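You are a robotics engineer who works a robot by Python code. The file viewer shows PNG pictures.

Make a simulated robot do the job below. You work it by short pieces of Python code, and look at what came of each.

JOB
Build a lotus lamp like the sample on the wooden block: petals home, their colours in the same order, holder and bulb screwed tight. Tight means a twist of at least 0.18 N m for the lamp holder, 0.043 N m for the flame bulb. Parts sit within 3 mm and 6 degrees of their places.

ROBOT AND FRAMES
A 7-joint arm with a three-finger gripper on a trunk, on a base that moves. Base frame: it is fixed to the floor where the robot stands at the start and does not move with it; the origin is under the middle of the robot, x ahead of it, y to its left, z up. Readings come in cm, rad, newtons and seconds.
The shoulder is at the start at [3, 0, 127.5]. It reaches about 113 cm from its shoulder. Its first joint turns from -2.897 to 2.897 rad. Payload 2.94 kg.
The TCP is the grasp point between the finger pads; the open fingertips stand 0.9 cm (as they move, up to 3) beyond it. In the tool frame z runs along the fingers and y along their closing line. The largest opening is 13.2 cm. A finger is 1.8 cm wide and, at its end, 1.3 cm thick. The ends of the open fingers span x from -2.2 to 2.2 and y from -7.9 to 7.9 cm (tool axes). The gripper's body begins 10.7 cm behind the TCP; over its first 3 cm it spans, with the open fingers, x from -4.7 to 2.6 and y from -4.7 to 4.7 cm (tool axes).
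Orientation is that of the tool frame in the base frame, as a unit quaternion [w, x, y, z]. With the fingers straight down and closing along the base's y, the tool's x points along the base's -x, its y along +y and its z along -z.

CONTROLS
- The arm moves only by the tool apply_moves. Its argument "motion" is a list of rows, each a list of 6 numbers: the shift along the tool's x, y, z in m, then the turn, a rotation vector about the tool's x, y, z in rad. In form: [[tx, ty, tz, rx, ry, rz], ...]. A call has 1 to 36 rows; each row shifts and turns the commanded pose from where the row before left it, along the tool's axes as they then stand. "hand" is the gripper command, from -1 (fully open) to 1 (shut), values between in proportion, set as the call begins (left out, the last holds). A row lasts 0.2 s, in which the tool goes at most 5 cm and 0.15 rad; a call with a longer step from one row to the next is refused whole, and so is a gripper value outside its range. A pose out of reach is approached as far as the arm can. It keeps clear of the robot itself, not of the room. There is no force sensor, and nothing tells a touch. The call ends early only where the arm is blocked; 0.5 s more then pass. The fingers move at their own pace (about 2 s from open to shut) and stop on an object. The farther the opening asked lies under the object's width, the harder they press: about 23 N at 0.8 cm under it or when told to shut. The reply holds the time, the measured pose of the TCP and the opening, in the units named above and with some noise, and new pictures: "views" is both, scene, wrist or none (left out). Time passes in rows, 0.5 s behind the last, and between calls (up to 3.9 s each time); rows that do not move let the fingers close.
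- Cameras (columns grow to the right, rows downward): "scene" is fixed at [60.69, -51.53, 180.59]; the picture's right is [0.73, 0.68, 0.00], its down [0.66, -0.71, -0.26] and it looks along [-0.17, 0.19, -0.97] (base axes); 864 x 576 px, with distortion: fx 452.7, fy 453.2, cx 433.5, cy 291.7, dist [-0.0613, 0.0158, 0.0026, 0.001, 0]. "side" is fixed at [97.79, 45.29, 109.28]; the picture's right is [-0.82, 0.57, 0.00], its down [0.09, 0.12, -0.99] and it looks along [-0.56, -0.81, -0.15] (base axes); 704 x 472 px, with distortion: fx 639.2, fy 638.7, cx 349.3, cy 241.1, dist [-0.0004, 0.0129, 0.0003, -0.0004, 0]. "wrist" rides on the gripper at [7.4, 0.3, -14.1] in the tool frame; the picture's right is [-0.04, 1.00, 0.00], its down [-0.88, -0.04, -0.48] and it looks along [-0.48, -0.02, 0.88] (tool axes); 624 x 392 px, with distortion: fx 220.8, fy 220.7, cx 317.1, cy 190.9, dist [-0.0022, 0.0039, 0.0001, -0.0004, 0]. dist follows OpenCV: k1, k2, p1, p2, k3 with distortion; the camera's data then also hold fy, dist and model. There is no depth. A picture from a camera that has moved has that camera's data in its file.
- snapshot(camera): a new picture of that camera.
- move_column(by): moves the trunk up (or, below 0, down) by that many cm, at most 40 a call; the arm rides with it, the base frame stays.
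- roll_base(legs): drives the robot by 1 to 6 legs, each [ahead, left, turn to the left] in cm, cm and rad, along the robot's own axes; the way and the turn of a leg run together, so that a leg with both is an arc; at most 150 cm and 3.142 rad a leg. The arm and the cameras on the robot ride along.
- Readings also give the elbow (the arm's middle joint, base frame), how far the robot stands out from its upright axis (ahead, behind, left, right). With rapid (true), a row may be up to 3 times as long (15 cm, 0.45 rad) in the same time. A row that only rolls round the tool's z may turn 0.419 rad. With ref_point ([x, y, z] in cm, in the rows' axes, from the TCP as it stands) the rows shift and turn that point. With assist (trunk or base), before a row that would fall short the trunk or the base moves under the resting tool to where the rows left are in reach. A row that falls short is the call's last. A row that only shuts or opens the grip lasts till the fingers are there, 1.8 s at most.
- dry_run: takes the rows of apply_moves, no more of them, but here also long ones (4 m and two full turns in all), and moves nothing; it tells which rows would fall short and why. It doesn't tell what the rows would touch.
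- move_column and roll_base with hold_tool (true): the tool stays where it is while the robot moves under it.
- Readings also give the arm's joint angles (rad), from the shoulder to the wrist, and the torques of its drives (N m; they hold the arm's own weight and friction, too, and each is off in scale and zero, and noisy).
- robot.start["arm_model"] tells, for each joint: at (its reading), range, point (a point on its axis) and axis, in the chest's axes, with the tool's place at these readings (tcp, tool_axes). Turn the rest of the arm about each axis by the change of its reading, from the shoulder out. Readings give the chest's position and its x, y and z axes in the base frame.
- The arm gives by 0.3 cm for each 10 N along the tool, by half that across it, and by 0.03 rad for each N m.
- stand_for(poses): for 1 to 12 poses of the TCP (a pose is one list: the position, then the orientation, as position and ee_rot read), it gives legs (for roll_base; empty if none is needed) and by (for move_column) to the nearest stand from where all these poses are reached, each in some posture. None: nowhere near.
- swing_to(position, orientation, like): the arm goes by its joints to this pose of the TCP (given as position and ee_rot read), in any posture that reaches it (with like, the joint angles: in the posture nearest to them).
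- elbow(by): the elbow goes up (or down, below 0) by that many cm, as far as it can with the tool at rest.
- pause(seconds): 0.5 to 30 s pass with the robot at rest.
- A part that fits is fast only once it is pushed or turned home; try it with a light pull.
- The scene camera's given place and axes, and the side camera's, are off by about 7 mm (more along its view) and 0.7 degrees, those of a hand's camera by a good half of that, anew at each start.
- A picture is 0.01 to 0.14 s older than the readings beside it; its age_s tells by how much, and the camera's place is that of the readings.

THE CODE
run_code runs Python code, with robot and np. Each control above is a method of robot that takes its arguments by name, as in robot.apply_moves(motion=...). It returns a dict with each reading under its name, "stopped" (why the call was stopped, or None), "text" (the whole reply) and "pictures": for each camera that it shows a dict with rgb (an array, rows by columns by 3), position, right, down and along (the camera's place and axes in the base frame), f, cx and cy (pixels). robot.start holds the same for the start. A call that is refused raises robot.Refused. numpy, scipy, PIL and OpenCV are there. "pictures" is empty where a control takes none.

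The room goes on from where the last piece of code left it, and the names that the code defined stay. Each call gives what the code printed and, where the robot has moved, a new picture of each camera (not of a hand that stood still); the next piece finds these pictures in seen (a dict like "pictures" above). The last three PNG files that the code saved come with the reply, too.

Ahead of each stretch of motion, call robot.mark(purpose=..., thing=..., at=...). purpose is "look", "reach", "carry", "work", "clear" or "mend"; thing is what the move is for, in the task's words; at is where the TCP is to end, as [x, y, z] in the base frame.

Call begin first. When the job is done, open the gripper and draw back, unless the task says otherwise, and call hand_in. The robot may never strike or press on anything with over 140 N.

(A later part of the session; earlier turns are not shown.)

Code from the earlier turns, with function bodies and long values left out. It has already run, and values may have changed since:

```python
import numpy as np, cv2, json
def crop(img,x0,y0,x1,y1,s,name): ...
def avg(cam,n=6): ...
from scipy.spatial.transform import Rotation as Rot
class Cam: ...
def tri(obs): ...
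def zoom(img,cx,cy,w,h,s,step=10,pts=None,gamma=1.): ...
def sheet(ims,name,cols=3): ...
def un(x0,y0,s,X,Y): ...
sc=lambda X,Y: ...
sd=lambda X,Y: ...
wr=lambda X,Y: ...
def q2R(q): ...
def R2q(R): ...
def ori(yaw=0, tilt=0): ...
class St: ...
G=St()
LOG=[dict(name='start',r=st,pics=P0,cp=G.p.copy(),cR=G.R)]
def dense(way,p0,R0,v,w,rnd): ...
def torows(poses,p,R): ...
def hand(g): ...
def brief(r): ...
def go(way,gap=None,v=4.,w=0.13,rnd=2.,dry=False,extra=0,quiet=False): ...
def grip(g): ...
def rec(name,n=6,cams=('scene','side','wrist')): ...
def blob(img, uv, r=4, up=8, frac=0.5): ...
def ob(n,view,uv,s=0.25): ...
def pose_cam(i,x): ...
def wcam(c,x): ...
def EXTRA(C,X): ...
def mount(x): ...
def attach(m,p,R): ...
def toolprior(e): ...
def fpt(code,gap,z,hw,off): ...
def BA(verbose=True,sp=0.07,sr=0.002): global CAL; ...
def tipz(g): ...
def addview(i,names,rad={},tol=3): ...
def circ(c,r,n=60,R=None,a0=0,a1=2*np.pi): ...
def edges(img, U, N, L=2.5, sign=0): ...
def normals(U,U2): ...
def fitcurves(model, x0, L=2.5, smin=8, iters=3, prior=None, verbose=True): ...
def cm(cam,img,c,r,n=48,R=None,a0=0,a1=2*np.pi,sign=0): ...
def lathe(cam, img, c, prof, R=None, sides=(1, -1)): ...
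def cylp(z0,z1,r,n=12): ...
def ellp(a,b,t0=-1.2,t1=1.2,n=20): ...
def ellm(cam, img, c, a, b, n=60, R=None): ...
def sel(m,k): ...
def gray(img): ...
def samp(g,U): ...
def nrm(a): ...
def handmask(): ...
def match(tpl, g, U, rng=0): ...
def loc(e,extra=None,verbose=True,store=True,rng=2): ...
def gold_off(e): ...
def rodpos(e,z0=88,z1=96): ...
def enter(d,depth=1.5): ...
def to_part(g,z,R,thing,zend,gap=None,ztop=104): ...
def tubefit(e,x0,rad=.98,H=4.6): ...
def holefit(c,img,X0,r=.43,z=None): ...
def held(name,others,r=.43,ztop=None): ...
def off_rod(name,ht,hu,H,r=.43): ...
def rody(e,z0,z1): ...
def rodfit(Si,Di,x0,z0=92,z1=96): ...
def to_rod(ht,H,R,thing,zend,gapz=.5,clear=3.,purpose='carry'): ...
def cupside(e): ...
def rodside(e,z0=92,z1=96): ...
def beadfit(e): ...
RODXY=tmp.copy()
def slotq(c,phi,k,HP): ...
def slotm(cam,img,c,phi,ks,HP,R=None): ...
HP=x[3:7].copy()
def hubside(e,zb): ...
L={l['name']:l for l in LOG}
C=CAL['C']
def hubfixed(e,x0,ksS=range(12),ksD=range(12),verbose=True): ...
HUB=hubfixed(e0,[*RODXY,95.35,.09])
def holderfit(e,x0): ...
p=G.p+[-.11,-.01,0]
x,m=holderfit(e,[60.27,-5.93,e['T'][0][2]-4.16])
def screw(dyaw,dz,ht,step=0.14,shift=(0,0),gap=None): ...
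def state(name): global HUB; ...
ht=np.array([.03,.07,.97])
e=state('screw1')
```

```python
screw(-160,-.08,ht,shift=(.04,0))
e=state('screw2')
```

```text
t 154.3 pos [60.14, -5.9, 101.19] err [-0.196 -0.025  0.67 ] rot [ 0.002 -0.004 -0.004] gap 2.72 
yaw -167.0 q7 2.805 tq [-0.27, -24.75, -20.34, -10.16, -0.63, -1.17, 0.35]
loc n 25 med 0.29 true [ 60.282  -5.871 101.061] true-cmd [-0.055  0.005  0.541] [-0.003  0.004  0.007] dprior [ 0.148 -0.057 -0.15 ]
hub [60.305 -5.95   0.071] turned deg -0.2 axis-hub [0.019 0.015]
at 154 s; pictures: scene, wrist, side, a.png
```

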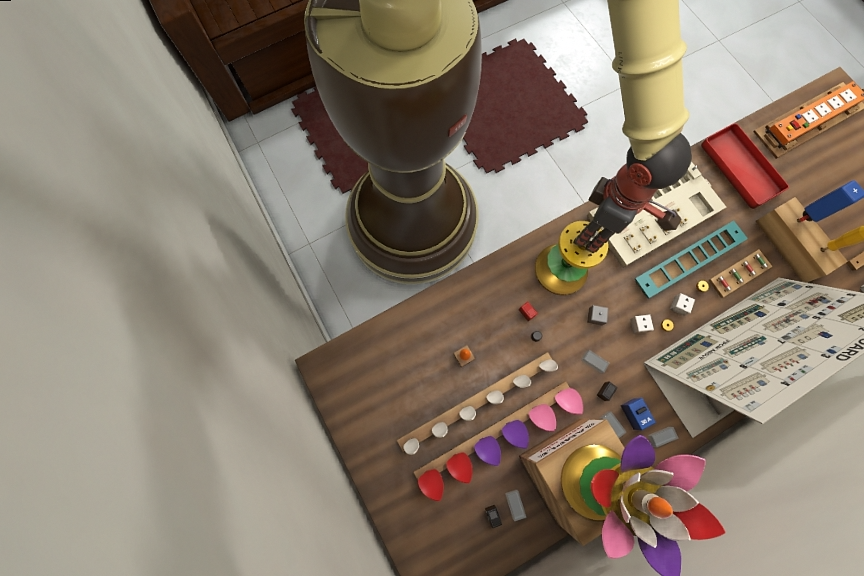

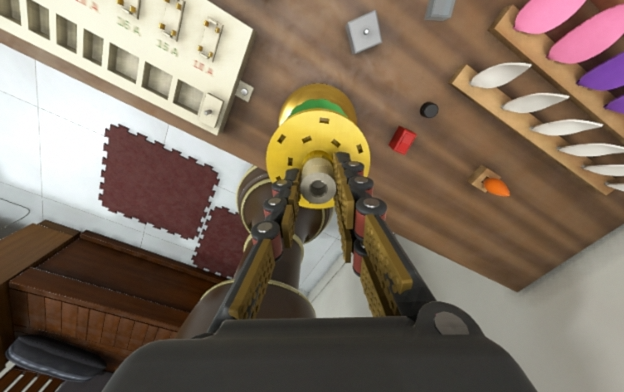

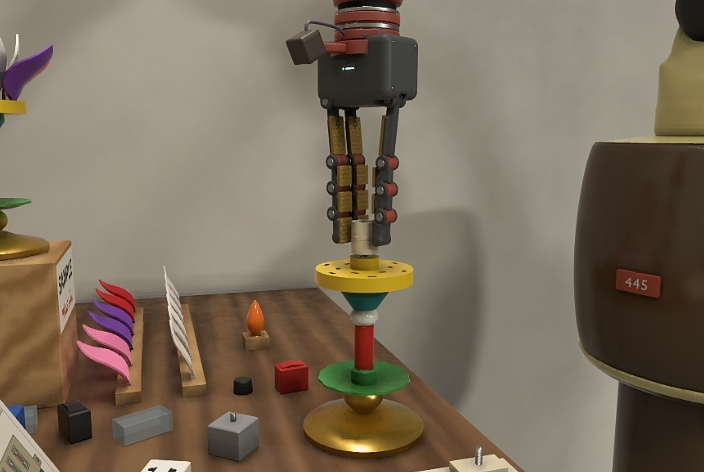

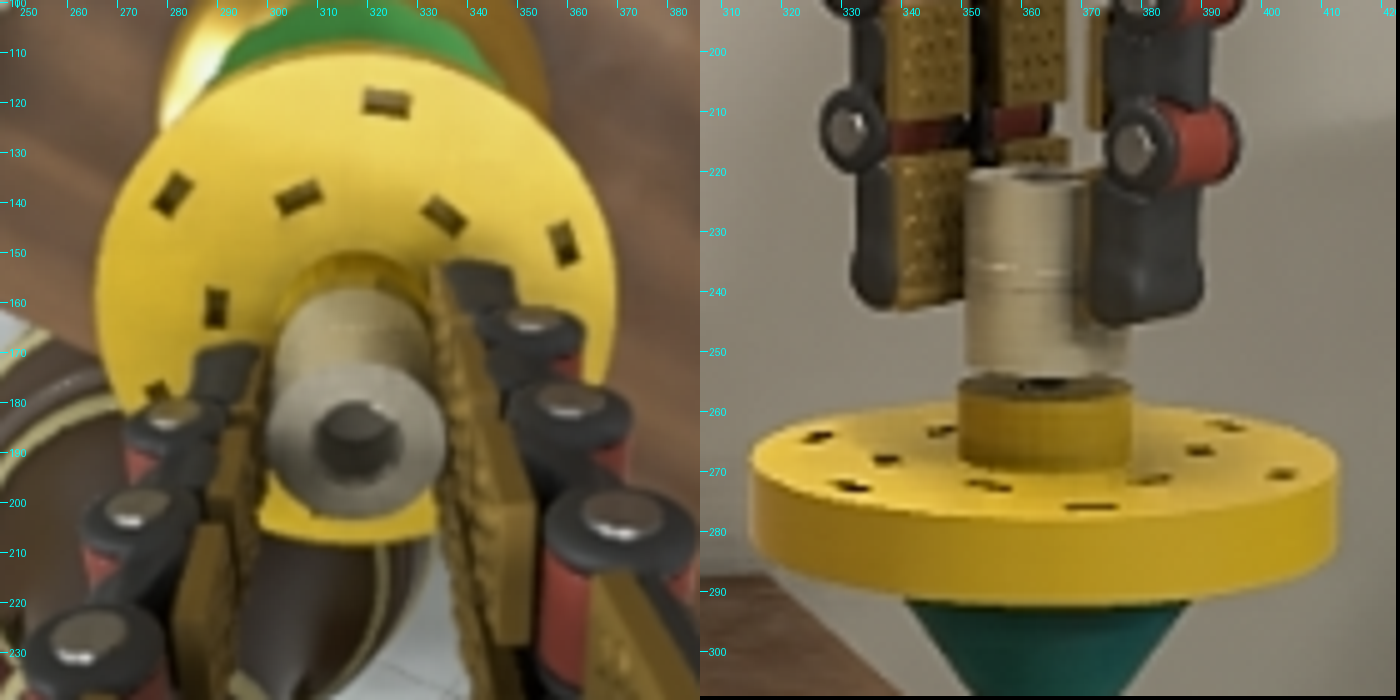

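```python
def gapprof(e,x0=353,x1=358,y0=246,y1=262):
    a=e['pics']['side']['rgb'][y0:y1,x0:x1].astype(float).mean(1); return a
ims=[]
for l in LOG[-4:]:
    Di=l['pics']['side']['rgb']
    z=fitcurves(lambda x:[cm(C['D'],Di,[*RODXY,x[0]],1.39,16,a0=.1,a1=1.8)],[l['T'][0][2]-4.18],L=1.5,verbose=False,smin=3)
    print(l['name'],z,l['T'][0][2],l['r']['position'][2]); ims.append(zoom(Di,364,245,44,56,8))
sheet(ims,'a.png',4)
```

```text
holder_on [97.348] 101.51224493150312 101.44
holder_on2 [96.936] 101.14911171577562 101.19
screw1 [96.931] 101.13033793366283 101.17
screw2 [96.861] 101.06050666606066 101.19
at 154 s; pictures: a.png
```

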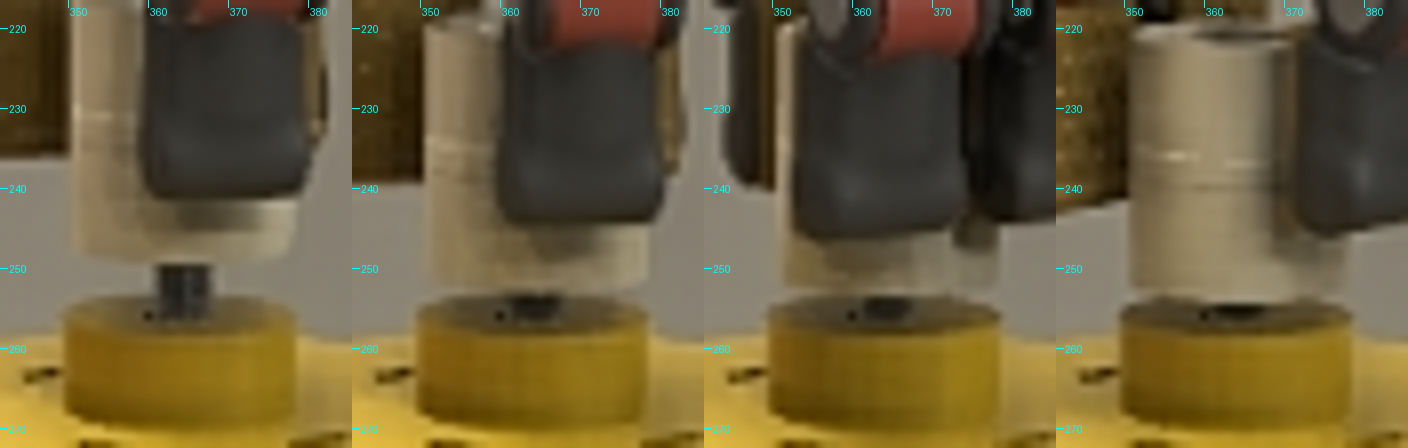

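```python
def rewind(dyaw,gap,pxy=None):
    grip(gap)
    n=int(np.ceil(abs(np.radians(dyaw))/.40)); a=-np.radians(dyaw)/n
    rows=[[0,0,0,0,0,float(a)]]*n; R=Rot.from_euler('z',dyaw,degrees=True)*G.R; p=G.p
    if pxy is not None:
        p=np.r_[pxy,G.p[2]] if len(pxy)==2 else np.array(pxy); rows=rows+torows([(p,R)],G.p,R)
    r=robot.apply_moves(motion=rows); G.last=r; G.p,G.R=p,R; G.yaw+=dyaw; brief(r); print('q7',r['joint angles'][6])
AX=(G.p+G.R.apply(ht))[:2]; print(AX,L['yellow_pre']['name'],LOG[-3]['cp']+LOG[-3]['cR'].apply(ht))
robot.mark(purpose='work',thing='lamp holder',at=[G.p[0],G.p[1],100.3])
rewind(325,3.7,AX-ori(158).apply(ht)[:2])
grip(1.9)
screw(-165,-.25,ht)
e=state('screw3')
def hz(l,z0): return fitcurves(lambda x:[cm(C['D'],l['pics']['side']['rgb'],[*RODXY,x[0]],1.39,16,a0=.1,a1=1.8)],[z0],L=1.5,verbose=False,smin=3)
print(hz(e,96.72))
```

```text
[60.381 -5.937] yellow_pre [60.341 -5.937 99.93 ]
t 155.3 pos [60.07, -5.83, 100.9] err [-0.266  0.045  0.38 ] rot [ 0.002 -0.004 -0.004] gap 3.69 
t 159.0 pos [60.23, -5.81, 100.9] err [-0.15   0.051  0.38 ] rot [ 0.     0.002 -0.006] gap 3.69 
q7 -2.866
t 160.5 pos [60.19, -5.8, 100.94] err [-0.19   0.061  0.42 ] rot [-0.002  0.    -0.004] gap 2.69 
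t 165.1 pos [60.23, -5.91, 100.8] err [-0.173  0.1    0.53 ] rot [ 0.002 -0.002 -0.   ] gap 2.69 
yaw -7.0 q7 0.019 tq [0.25, -25.87, -19.51, -7.54, -0.32, 1.06, 0.22]
loc n 60 med 0.17 true [ 60.217  -5.894 100.732] true-cmd [-0.186  0.116  0.462] [-0.003 -0.001  0.01 ] dprior [-0.062 -0.008 -0.022]
hub [60.31  -5.847  0.073] turned deg 0.1 axis-hub [-0.113  0.023]
[96.808]
at 165 s; pictures: scene, wrist, side, a.png
```

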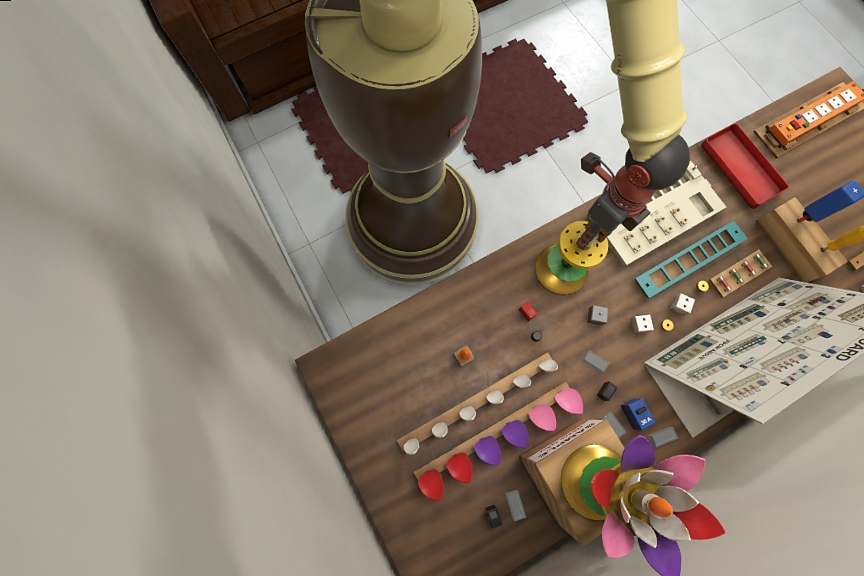

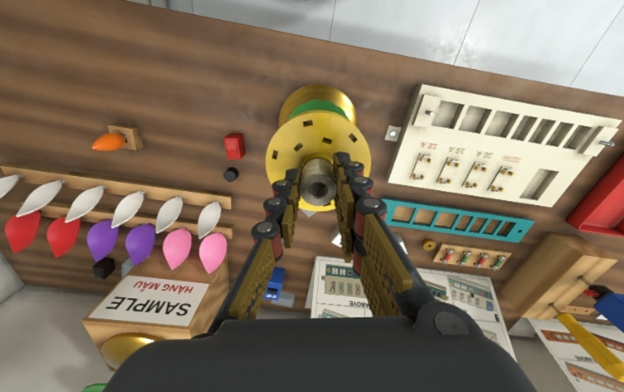

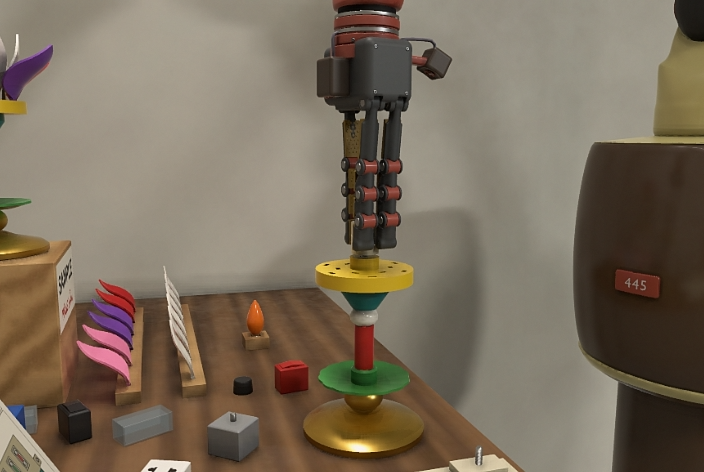

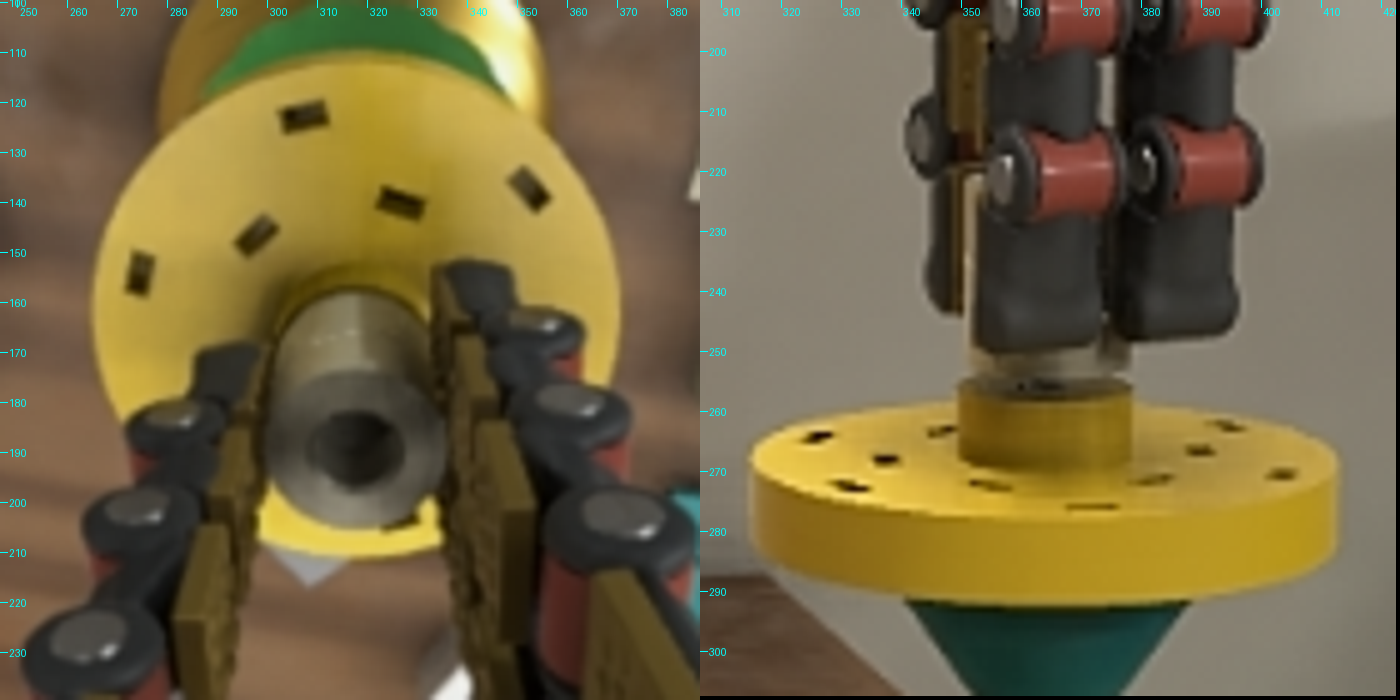

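```python
def spin(dyaw,ht,step=.3):
    n=int(np.ceil(abs(np.radians(dyaw))/step)); a=G.p+G.R.apply(ht); rows=[[0,0,0,0,0,float(-np.radians(dyaw)/n)]]*n
    try: r=robot.apply_moves(motion=rows,ref_point=[float(ht[0]),float(ht[1]),0.])
    except robot.Refused as ex:
        print('refused',ex); return screw(dyaw,0,ht)
    G.R=Rot.from_euler('z',dyaw,degrees=True)*G.R; G.p=a-G.R.apply(ht); G.last=r; G.yaw+=dyaw
    brief(r); print('yaw',G.yaw,'q7',r['joint angles'][6],'tq',r['joint torques']); return r
ht=np.array([.0,.07,.7])
spin(-163,ht)
e=state('screw4'); print(hz(e,96.75))
```

```text
t 167.5 pos [60.21, -5.89, 100.68] err [-0.189 -0.018  0.41 ] rot [ 0.002 -0.002 -0.002] gap 2.69 
yaw -170.0 q7 2.861 tq [-0.34, -26.11, -20.02, -9.11, -0.09, -0.14, 0.32]
loc n 28 med 0.21 true [ 60.223  -5.872 100.654] true-cmd [-0.176 -0.001  0.384] [-0.002  0.001  0.006] dprior [ 0.12  -0.069 -0.035]
hub [60.258 -5.949  0.071] turned deg -0.1 axis-hub [-0.023  0.007]
[96.745]
at 167 s; pictures: scene, wrist, side, a.png
```

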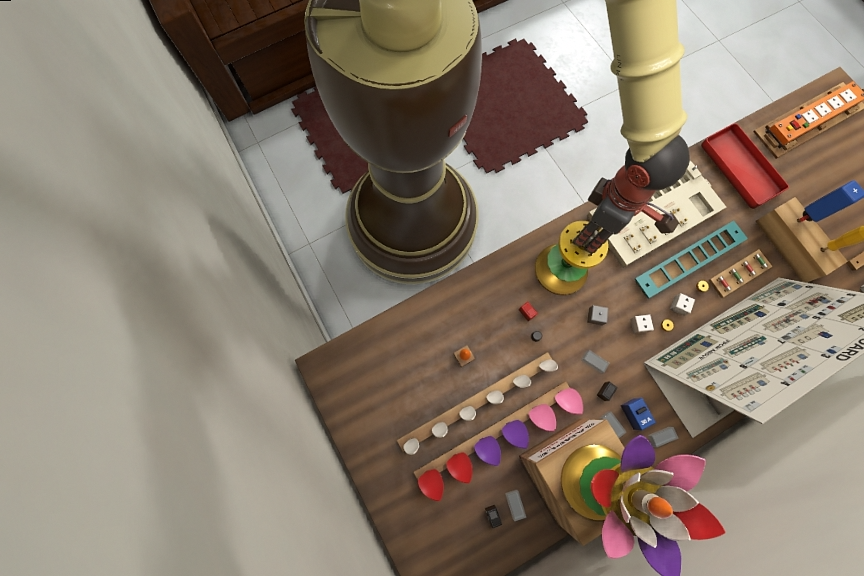

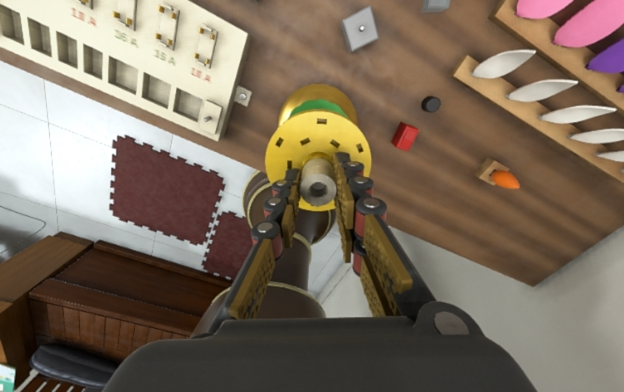

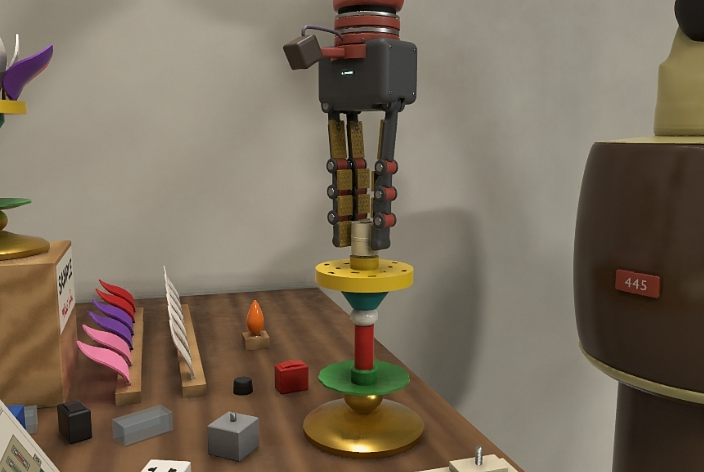

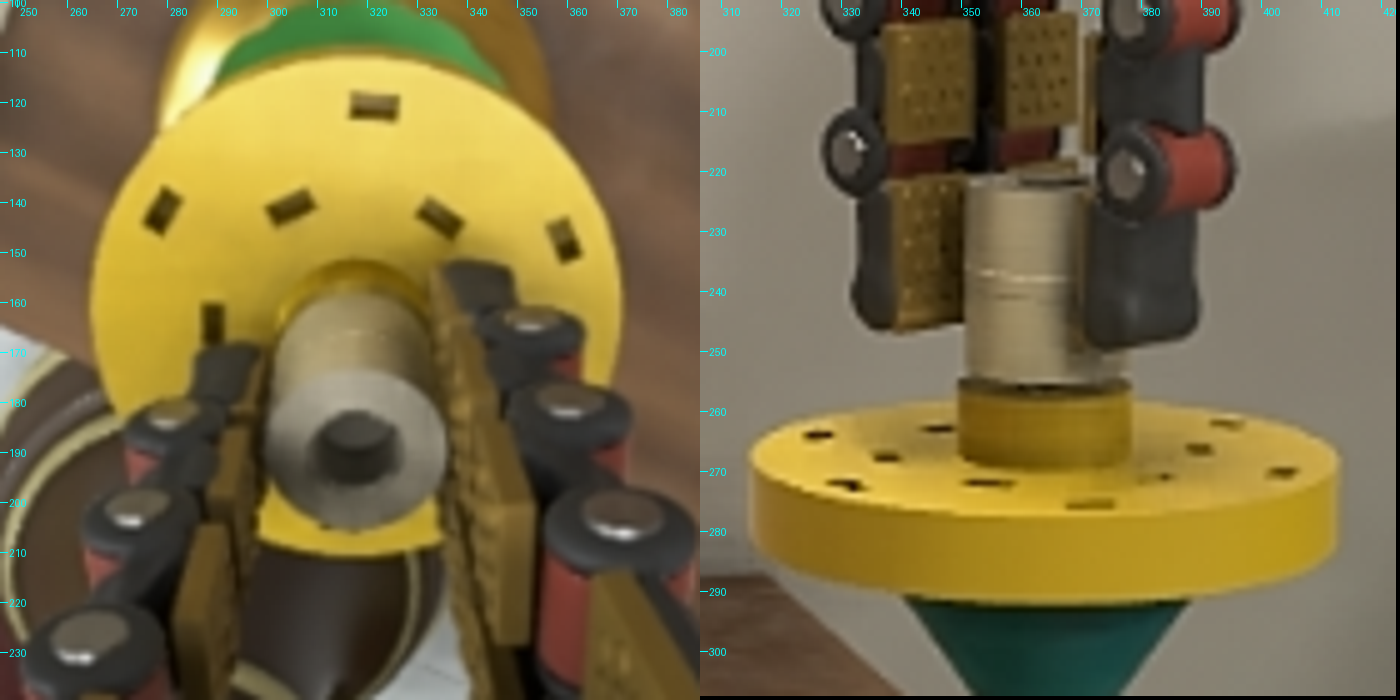

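```python
AX=(G.p+G.R.apply(ht))[:2]; print(AX)
rewind(328,3.7,np.r_[AX-ori(158).apply(ht)[:2]+[.03,0],G.p[2]])
grip(1.9)
spin(-328,ht)
e=state('screw5'); print(hz(e,96.62))
```

```text
[60.411 -5.94 ]
t 168.5 pos [60.18, -5.8, 100.58] err [-0.219  0.072  0.31 ] rot [ 0.002 -0.004 -0.002] gap 3.73 
t 171.8 pos [60.25, -5.82, 100.62] err [-0.217  0.056  0.35 ] rot [-0.002 -0.002 -0.004] gap 3.73 
q7 -2.861
t 173.5 pos [60.26, -5.82, 100.61] err [-0.207  0.056  0.34 ] rot [ 0.002 -0.    -0.004] gap 2.7 
t 178.0 pos [60.24, -5.82, 100.58] err [-0.189  0.052  0.31 ] rot [-0.     0.002 -0.004] gap 2.7 
yaw -170.0 q7 2.861 tq [-1.65, -29.07, -22.56, -10.2, -0.17, 0.68, 0.23]
loc n 28 med 0.24 true [ 60.31   -5.864 100.457] true-cmd [-0.119  0.007  0.187] [-0.003 -0.002  0.   ] dprior [ 0.03  -0.041 -0.06 ]
hub [60.289 -5.95   0.074] turned deg 0.1 axis-hub [0.035 0.015]
[96.636]
at 178 s; pictures: scene, wrist, side, a.png
```

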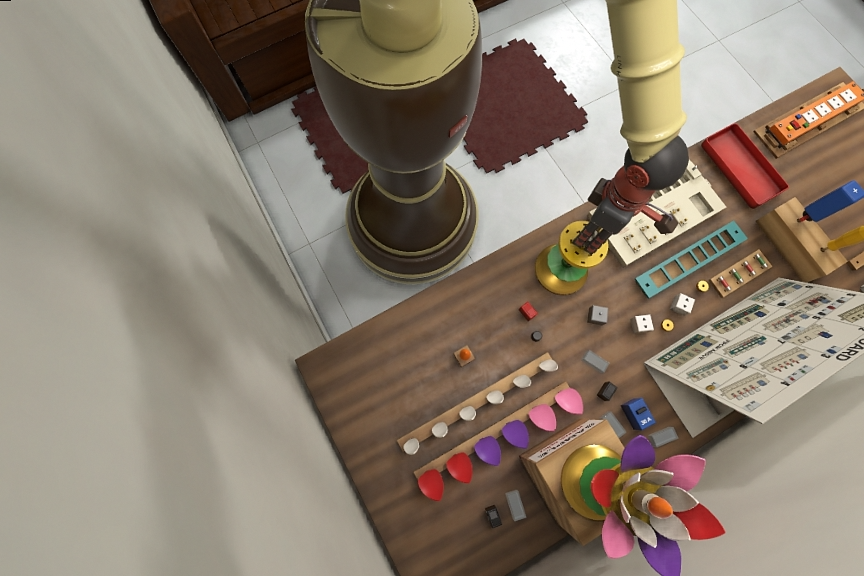

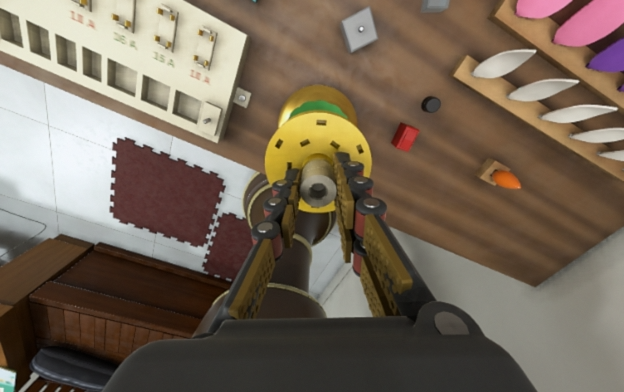

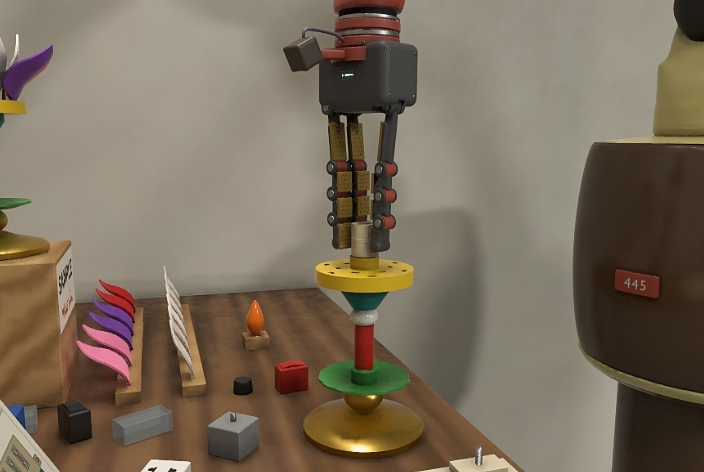

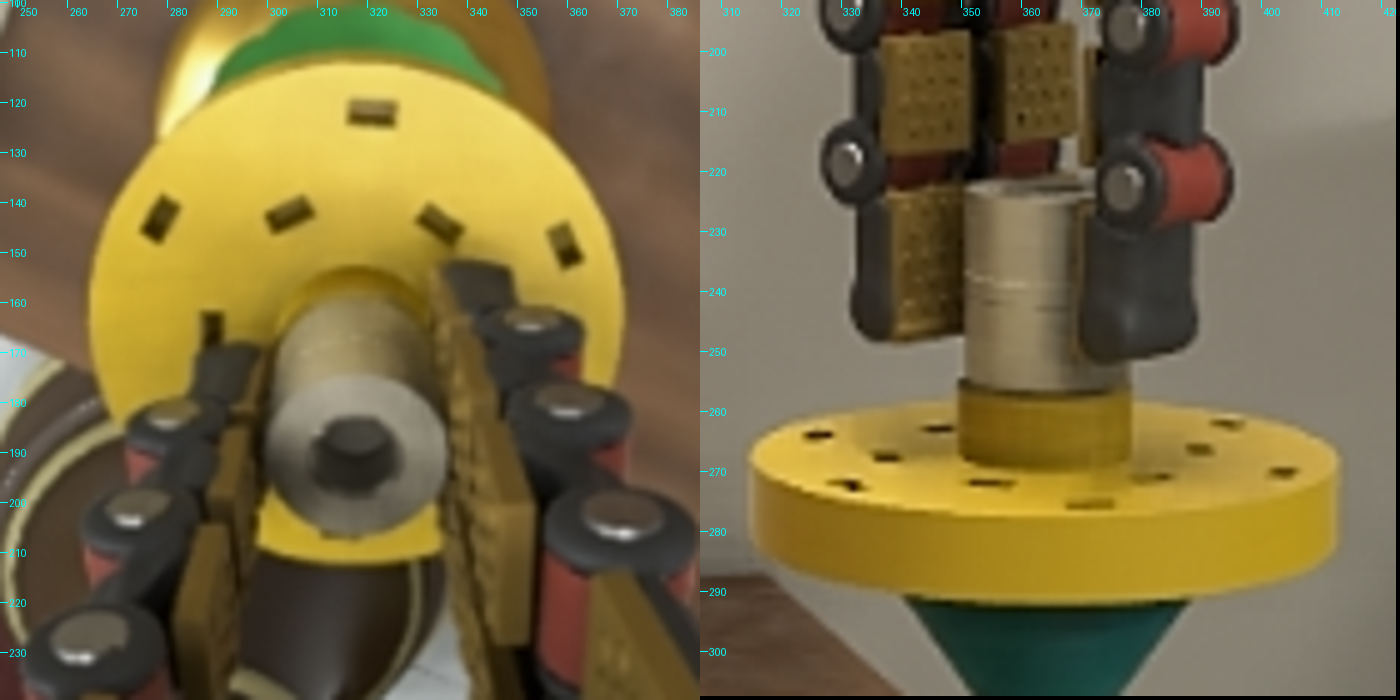

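```python
AX=(G.p+G.R.apply(ht))[:2]
rewind(328,3.7,np.r_[AX-ori(158).apply(ht)[:2]+[-.02,0],G.p[2]+.15])
grip(1.9)
screw(-100,-.45,ht)
e=state('screw6'); print(hz(e,96.6))
def tighten(n,step,thr=.46):
    for k in range(n):
        if G.yaw-step<-174: print('end of stroke'); break
        r=spin(-step,ht,.15)
        if r['joint torques'][6]>thr: print('torque up'); break
        ph=hubfixed(dict(pics={c:avg(c,2) for c in('scene','side')}),HUB,ksS=[6,7,8,9,10],verbose=False)[3]
        print('  hub deg',np.degrees(ph-HUB[3]).round(1))
        if abs(ph-HUB[3])>.05: break
```

```text
t 179.0 pos [60.31, -5.81, 100.81] err [-0.119  0.062  0.54 ] rot [-0.002  0.002 -0.002] gap 3.73 
t 182.5 pos [60.31, -5.71, 100.86] err [-0.137  0.166  0.44 ] rot [ 0.002 -0.    -0.006] gap 3.73 
q7 -2.873
t 184.0 pos [60.35, -5.73, 100.89] err [-0.097  0.146  0.47 ] rot [ 0.002 -0.    -0.006] gap 2.72 
t 187.0 pos [60.09, -5.91, 100.76] err [-0.391  0.068  0.79 ] rot [-0.002 -0.001  0.   ] gap 2.72 
yaw 58.0 q7 -1.119 tq [0.01, -20.81, -17.48, -9.5, -0.3, -0.77, 0.16]
loc n 22 med 0.27 true [ 60.189  -5.986 100.766] true-cmd [-0.292 -0.008  0.796] [-0.002  0.001  0.018] dprior [ 0.055 -0.109  0.028]
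hub [60.276 -5.828  0.075] turned deg 0.1 axis-hub [-0.148 -0.123]
[96.614]
at 187 s; pictures: scene, wrist, side, a.png
```

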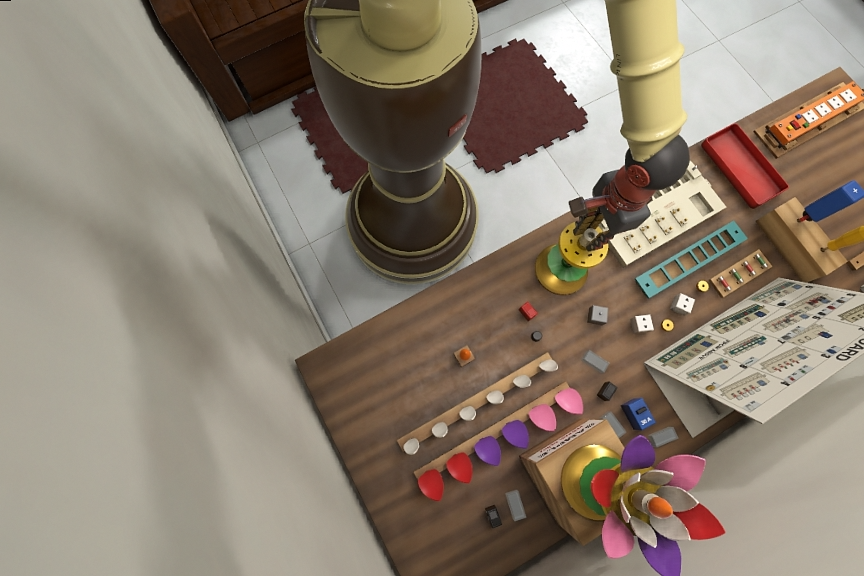

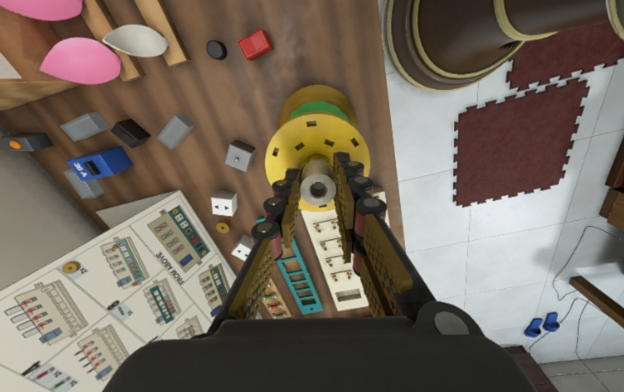

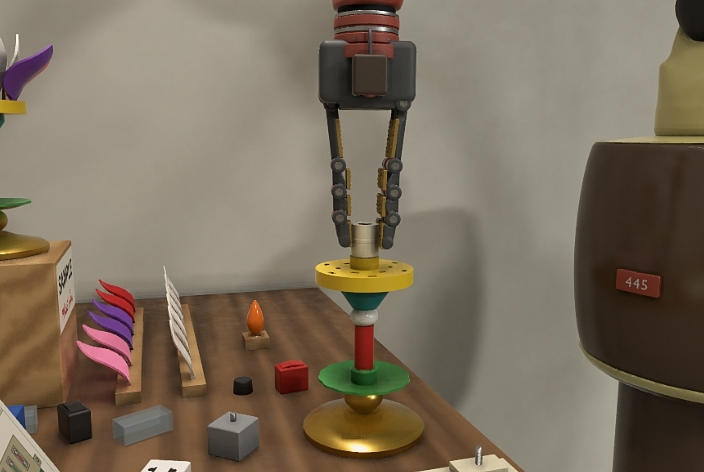

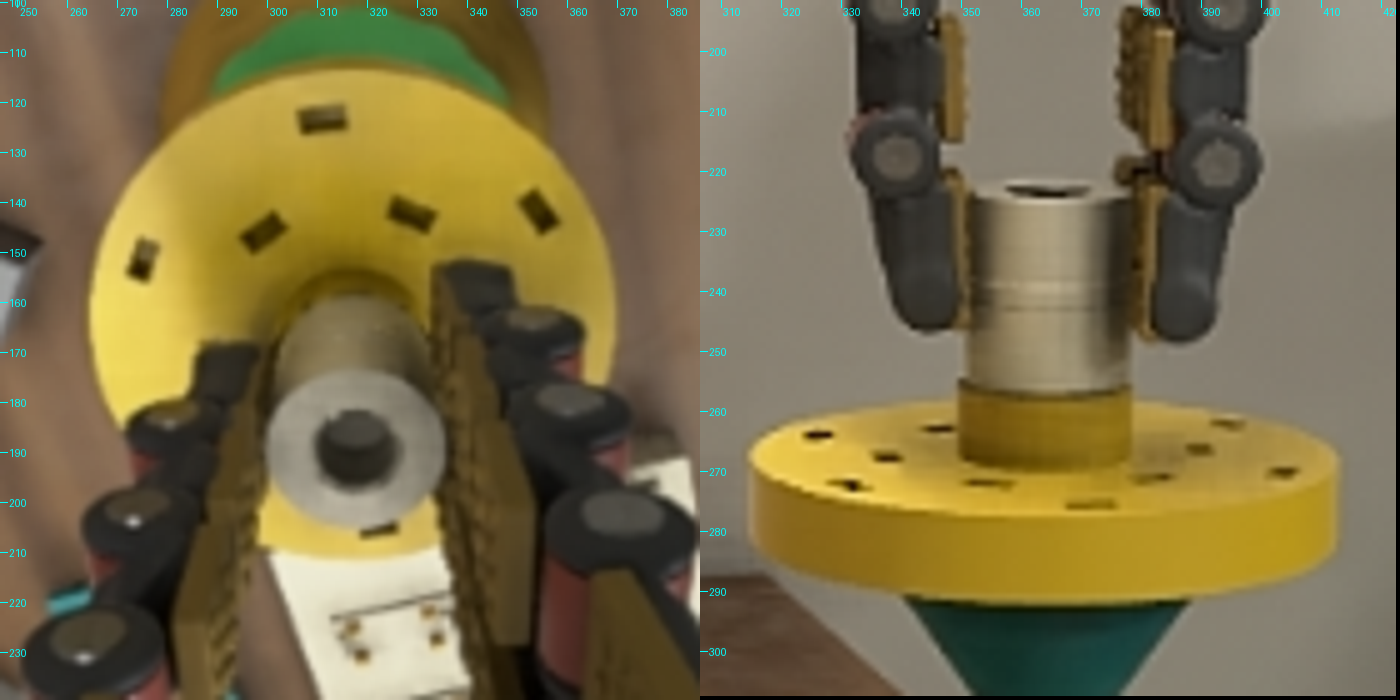

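```python
HUB[3]=hubfixed(e,HUB,ksS=[6,7,8,9,10])[3]
tighten(9,28,.42)
e=state('screw7'); print(hz(e,96.55))
```

```text
fit [60.346 -5.896 95.281  0.08 ] n 158 med px 0.12072206169008436
t 188.1 pos [60.06, -5.89, 100.75] err [-0.396  0.111  0.78 ] rot [-0.001  0.002 -0.007] gap 2.72 
yaw 30.0 q7 -0.637 tq [0.37, -22.84, -18.87, -10.91, -0.33, -1.13, 0.32]
  hub deg -0.1
t 189.5 pos [60.04, -5.86, 100.74] err [-0.384  0.15   0.77 ] rot [-0.002  0.006 -0.001] gap 2.72 
yaw 2.0 q7 -0.141 tq [-0.72, -24.42, -17.85, -10.11, -0.3, -1.08, 0.38]
  hub deg -0.0
t 190.7 pos [60.18, -5.88, 100.77] err [-0.211  0.123  0.8  ] rot [-0.003  0.005  0.   ] gap 2.72 
yaw -26.0 q7 0.344 tq [-0.18, -23.41, -18.5, -9.1, -0.49, -0.53, 0.16]
  hub deg -0.0
t 191.8 pos [60.2, -5.84, 100.75] err [-0.165  0.142  0.78 ] rot [-0.001  0.003  0.   ] gap 2.72 
yaw -54.0 q7 0.831 tq [0.32, -23.72, -17.35, -8.31, -0.47, -0.42, 0.33]
  hub deg -0.1
t 193.0 pos [60.12, -5.73, 100.83] err [-0.232  0.22   0.86 ] rot [-0.002  0.004  0.001] gap 2.72 
yaw -82.0 q7 1.323 tq [-0.5, -23.46, -16.82, -7.78, -0.36, 0.0, 0.46]
torque up
loc n 7 med 0.29 true [ 60.135  -5.81  100.764] true-cmd [-0.217  0.14   0.794] [ 0.003 -0.002  0.007] dprior [ 0.068 -0.035  0.001]
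hub [60.273 -5.941  0.074] turned deg -0.3 axis-hub [-0.068  0.143]
[96.584]
at 193 s; pictures: scene, wrist, side, a.png
```

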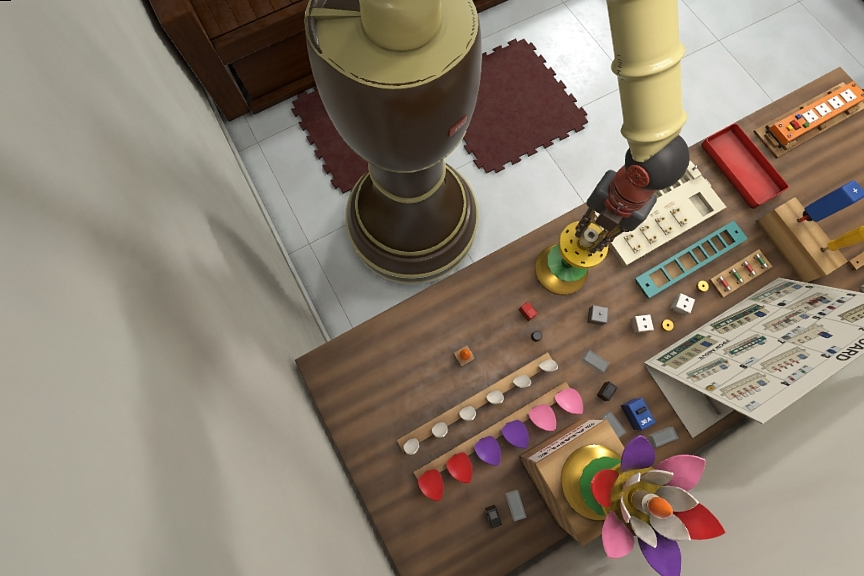

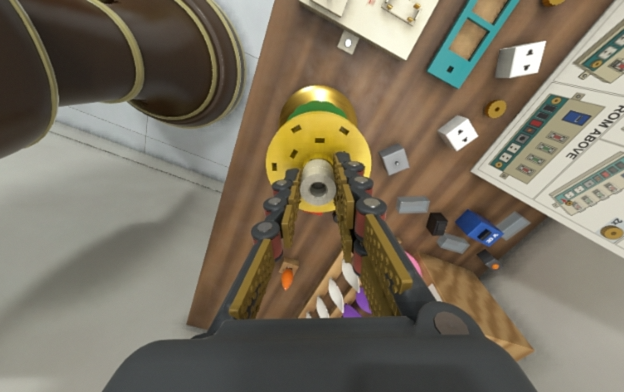

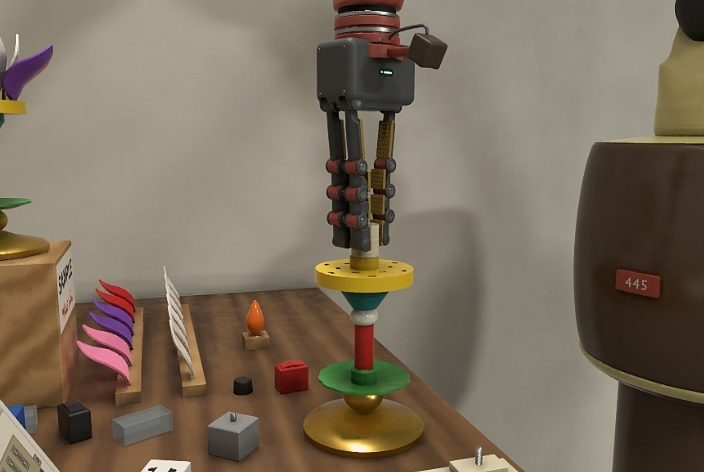

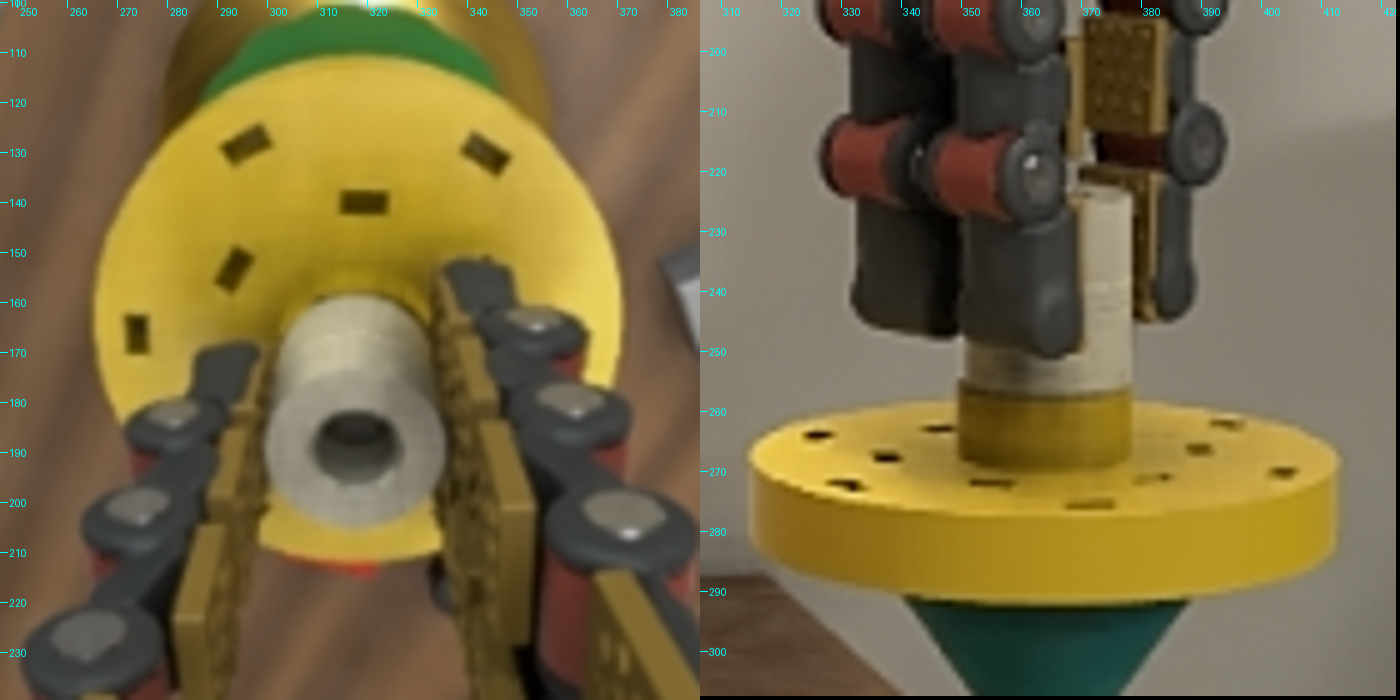

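```python
print([robot.pause(seconds=.5)['joint torques'][6] for _ in range(2)])
HUB[3]=hubfixed(e,HUB,ksS=[6,7,8,9,10])[3]
tighten(5,18,.5)
e=state('screw8'); print(hz(e,96.55))
```

```text
[0.37, 0.4]
fit [60.348 -5.893 95.282  0.08 ] n 162 med px 0.11955626743366699
t 195.0 pos [60.14, -5.72, 100.83] err [-0.212  0.208  0.86 ] rot [ 0.     0.003 -0.   ] gap 2.72 
yaw -100.0 q7 1.632 tq [0.33, -22.98, -17.86, -8.74, -0.54, 0.03, 0.15]
  hub deg -0.0
t 195.9 pos [60.17, -5.71, 100.82] err [-0.189  0.198  0.85 ] rot [-0.     0.004 -0.005] gap 2.72 
yaw -118.0 q7 1.946 tq [-0.14, -23.18, -17.29, -8.28, -0.26, 0.13, 0.26]
  hub deg -0.0
t 196.8 pos [60.21, -5.72, 100.72] err [-0.163  0.17   0.75 ] rot [-0.001  0.004  0.001] gap 2.72 
yaw -136.0 q7 2.267 tq [-0.05, -24.27, -17.92, -8.25, -0.43, 0.28, 0.24]
  hub deg -0.0
t 197.7 pos [60.23, -5.73, 100.71] err [-0.161  0.148  0.74 ] rot [-0.001  0.004 -0.   ] gap 2.72 
yaw -154.0 q7 2.58 tq [-0.48, -22.59, -16.61, -8.48, -0.27, 0.19, 0.25]
  hub deg -0.0
t 198.6 pos [60.25, -5.75, 100.7] err [-0.161  0.121  0.73 ] rot [-0.     0.004 -0.002] gap 2.72 
yaw -172.0 q7 2.896 tq [-1.34, -24.83, -18.21, -8.32, 0.06, -0.28, 0.22]
  hub deg -0.1
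loc n 28 med 0.21 true [ 60.342  -5.846 100.654] true-cmd [-0.069  0.025  0.684] [-0.002 -0.004  0.011] dprior [ 0.12  -0.062 -0.043]
hub [60.273 -5.931  0.071] turned deg -0.5 axis-hub [0.083 0.014]
[96.533]
at 199 s; pictures: scene, wrist, side, a.png
```

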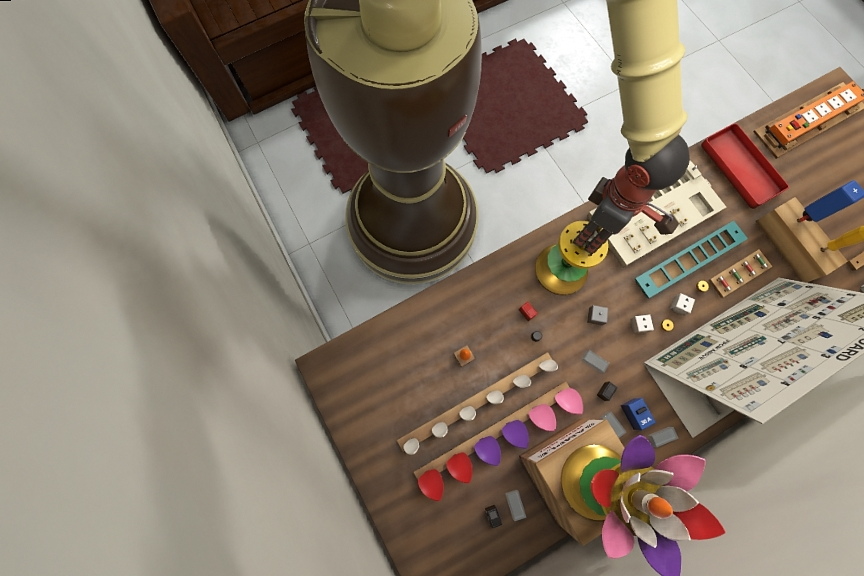

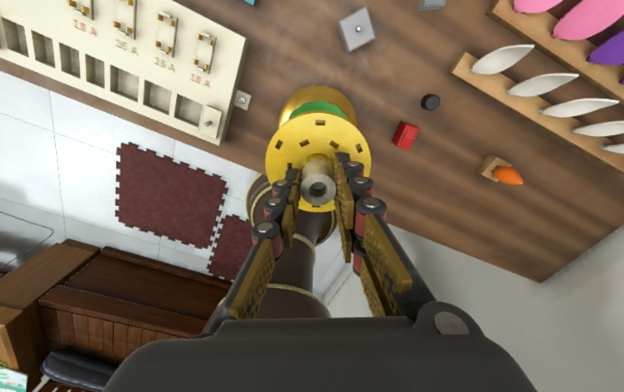

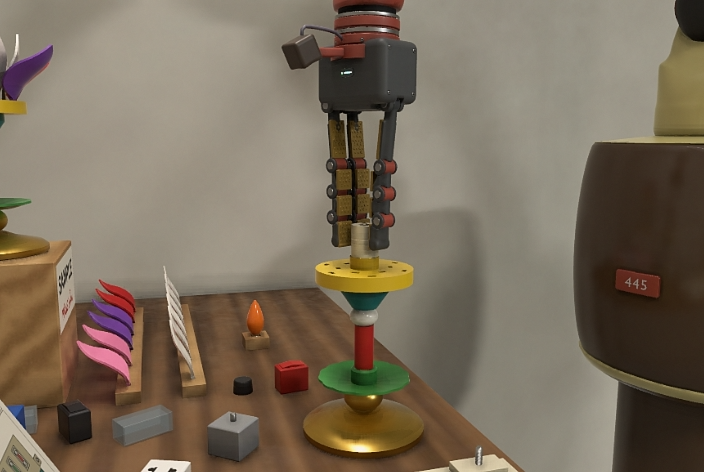

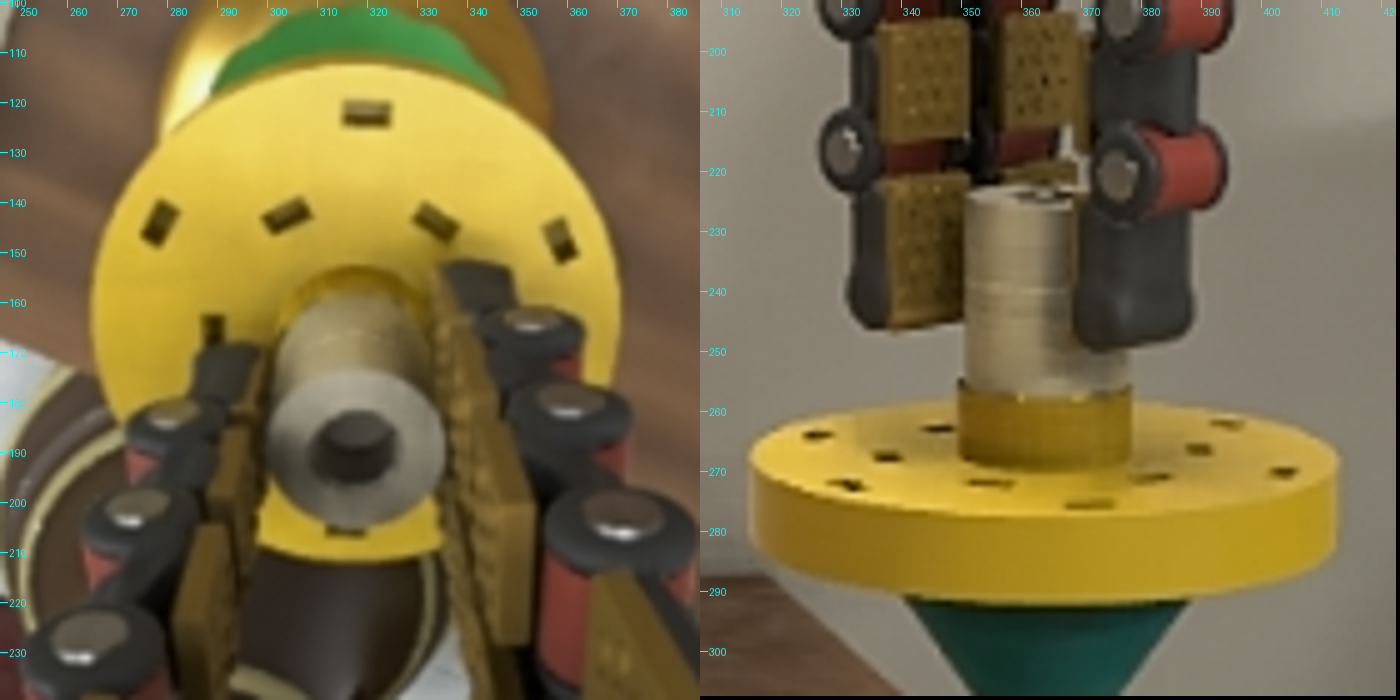

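```python
sheet([zoom(l['pics']['wrist']['rgb'],317,189,40,40,11) for l in LOG[-3:]],'b.png')
AX=(G.p+G.R.apply(ht))[:2]
rewind(262,3.7,np.r_[AX-ori(90).apply(ht)[:2]+[-.06,0],G.p[2]+.3])
grip(1.9)
e=rec('regrip',6); loc(e); HUB[3]=hubfixed(e,HUB,ksS=[6,7,8,9,10])[3]
screw(-20,-.5,ht)
tighten(5,20,.5)
e=state('screw9'); print(hz(e,96.5))
sheet([zoom(l['pics']['wrist']['rgb'],317,189,40,40,11) for l in LOG[-2:]],'c.png')
```

```text
t 199.5 pos [60.21, -5.61, 100.44] err [-0.201  0.261  0.47 ] rot [-0.     0.004 -0.   ] gap 3.72 
t 202.5 pos [60.3, -5.87, 100.74] err [-0.131  0.07   0.47 ] rot [-0.    -0.006 -0.   ] gap 3.72 
q7 -1.686
t 203.9 pos [60.31, -5.89, 100.69] err [-0.121  0.05   0.42 ] rot [-0.003 -0.003 -0.001] gap 2.74 
loc n 31 med 0.18 true [ 60.293  -5.962 100.671] true-cmd [-0.139 -0.021  0.401] [0.002 0.004 0.   ] dprior [ 0.066 -0.068 -0.025]
fit [60.346 -5.899 95.281  0.082] n 159 med px 0.12422575948027359
t 205.0 pos [60.2, -5.98, 100.69] err [-0.227 -0.016  0.92 ] rot [-0.003 -0.002 -0.004] gap 2.74 
yaw 70.0 q7 -1.337 tq [-1.07, -23.0, -16.93, -9.17, -0.16, -0.58, 0.31]
t 206.0 pos [60.19, -5.97, 100.68] err [-0.225  0.015  0.91 ] rot [-0.003  0.001 -0.007] gap 2.74 
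yaw 50.0 q7 -0.99 tq [-0.32, -23.01, -18.91, -9.87, -0.05, -1.09, 0.31]
  hub deg -0.1
t 206.9 pos [60.18, -5.97, 100.67] err [-0.216  0.031  0.9  ] rot [-0.004 -0.001 -0.   ] gap 2.74 
yaw 30.0 q7 -0.637 tq [0.48, -23.59, -17.84, -9.2, -0.51, -0.97, 0.17]
  hub deg -0.2
t 207.8 pos [60.17, -5.97, 100.67] err [-0.203  0.039  0.9  ] rot [-0.004  0.002 -0.008] gap 2.74 
yaw 10.0 q7 -0.295 tq [0.68, -23.14, -17.33, -9.03, -0.4, -0.87, 0.29]
  hub deg -0.2
t 208.7 pos [60.16, -5.96, 100.66] err [-0.189  0.049  0.89 ] rot [-0.002 -0.002 -0.   ] gap 2.65 
yaw -10.0 q7 0.059 tq [0.36, -23.17, -17.94, -9.23, -0.46, -0.96, 0.29]
  hub deg -0.3
t 209.6 pos [60.16, -5.95, 100.65] err [-0.166  0.051  0.88 ] rot [-0.004 -0.001 -0.002] gap 2.65 
yaw -30.0 q7 0.407 tq [1.11, -23.11, -18.48, -9.49, -0.4, -0.97, 0.31]
  hub deg -0.8
loc n 46 med 0.28 true [ 60.195  -5.896 100.601] true-cmd [-0.132  0.105  0.831] [ 0.003 -0.001  0.019] dprior [ 0.031 -0.024 -0.009]
hub [60.352 -5.9    0.062] turned deg -1.1 axis-hub [-0.122  0.068]
[96.509]
at 210 s; pictures: scene, wrist, side, b.png, a.png, c.png
```

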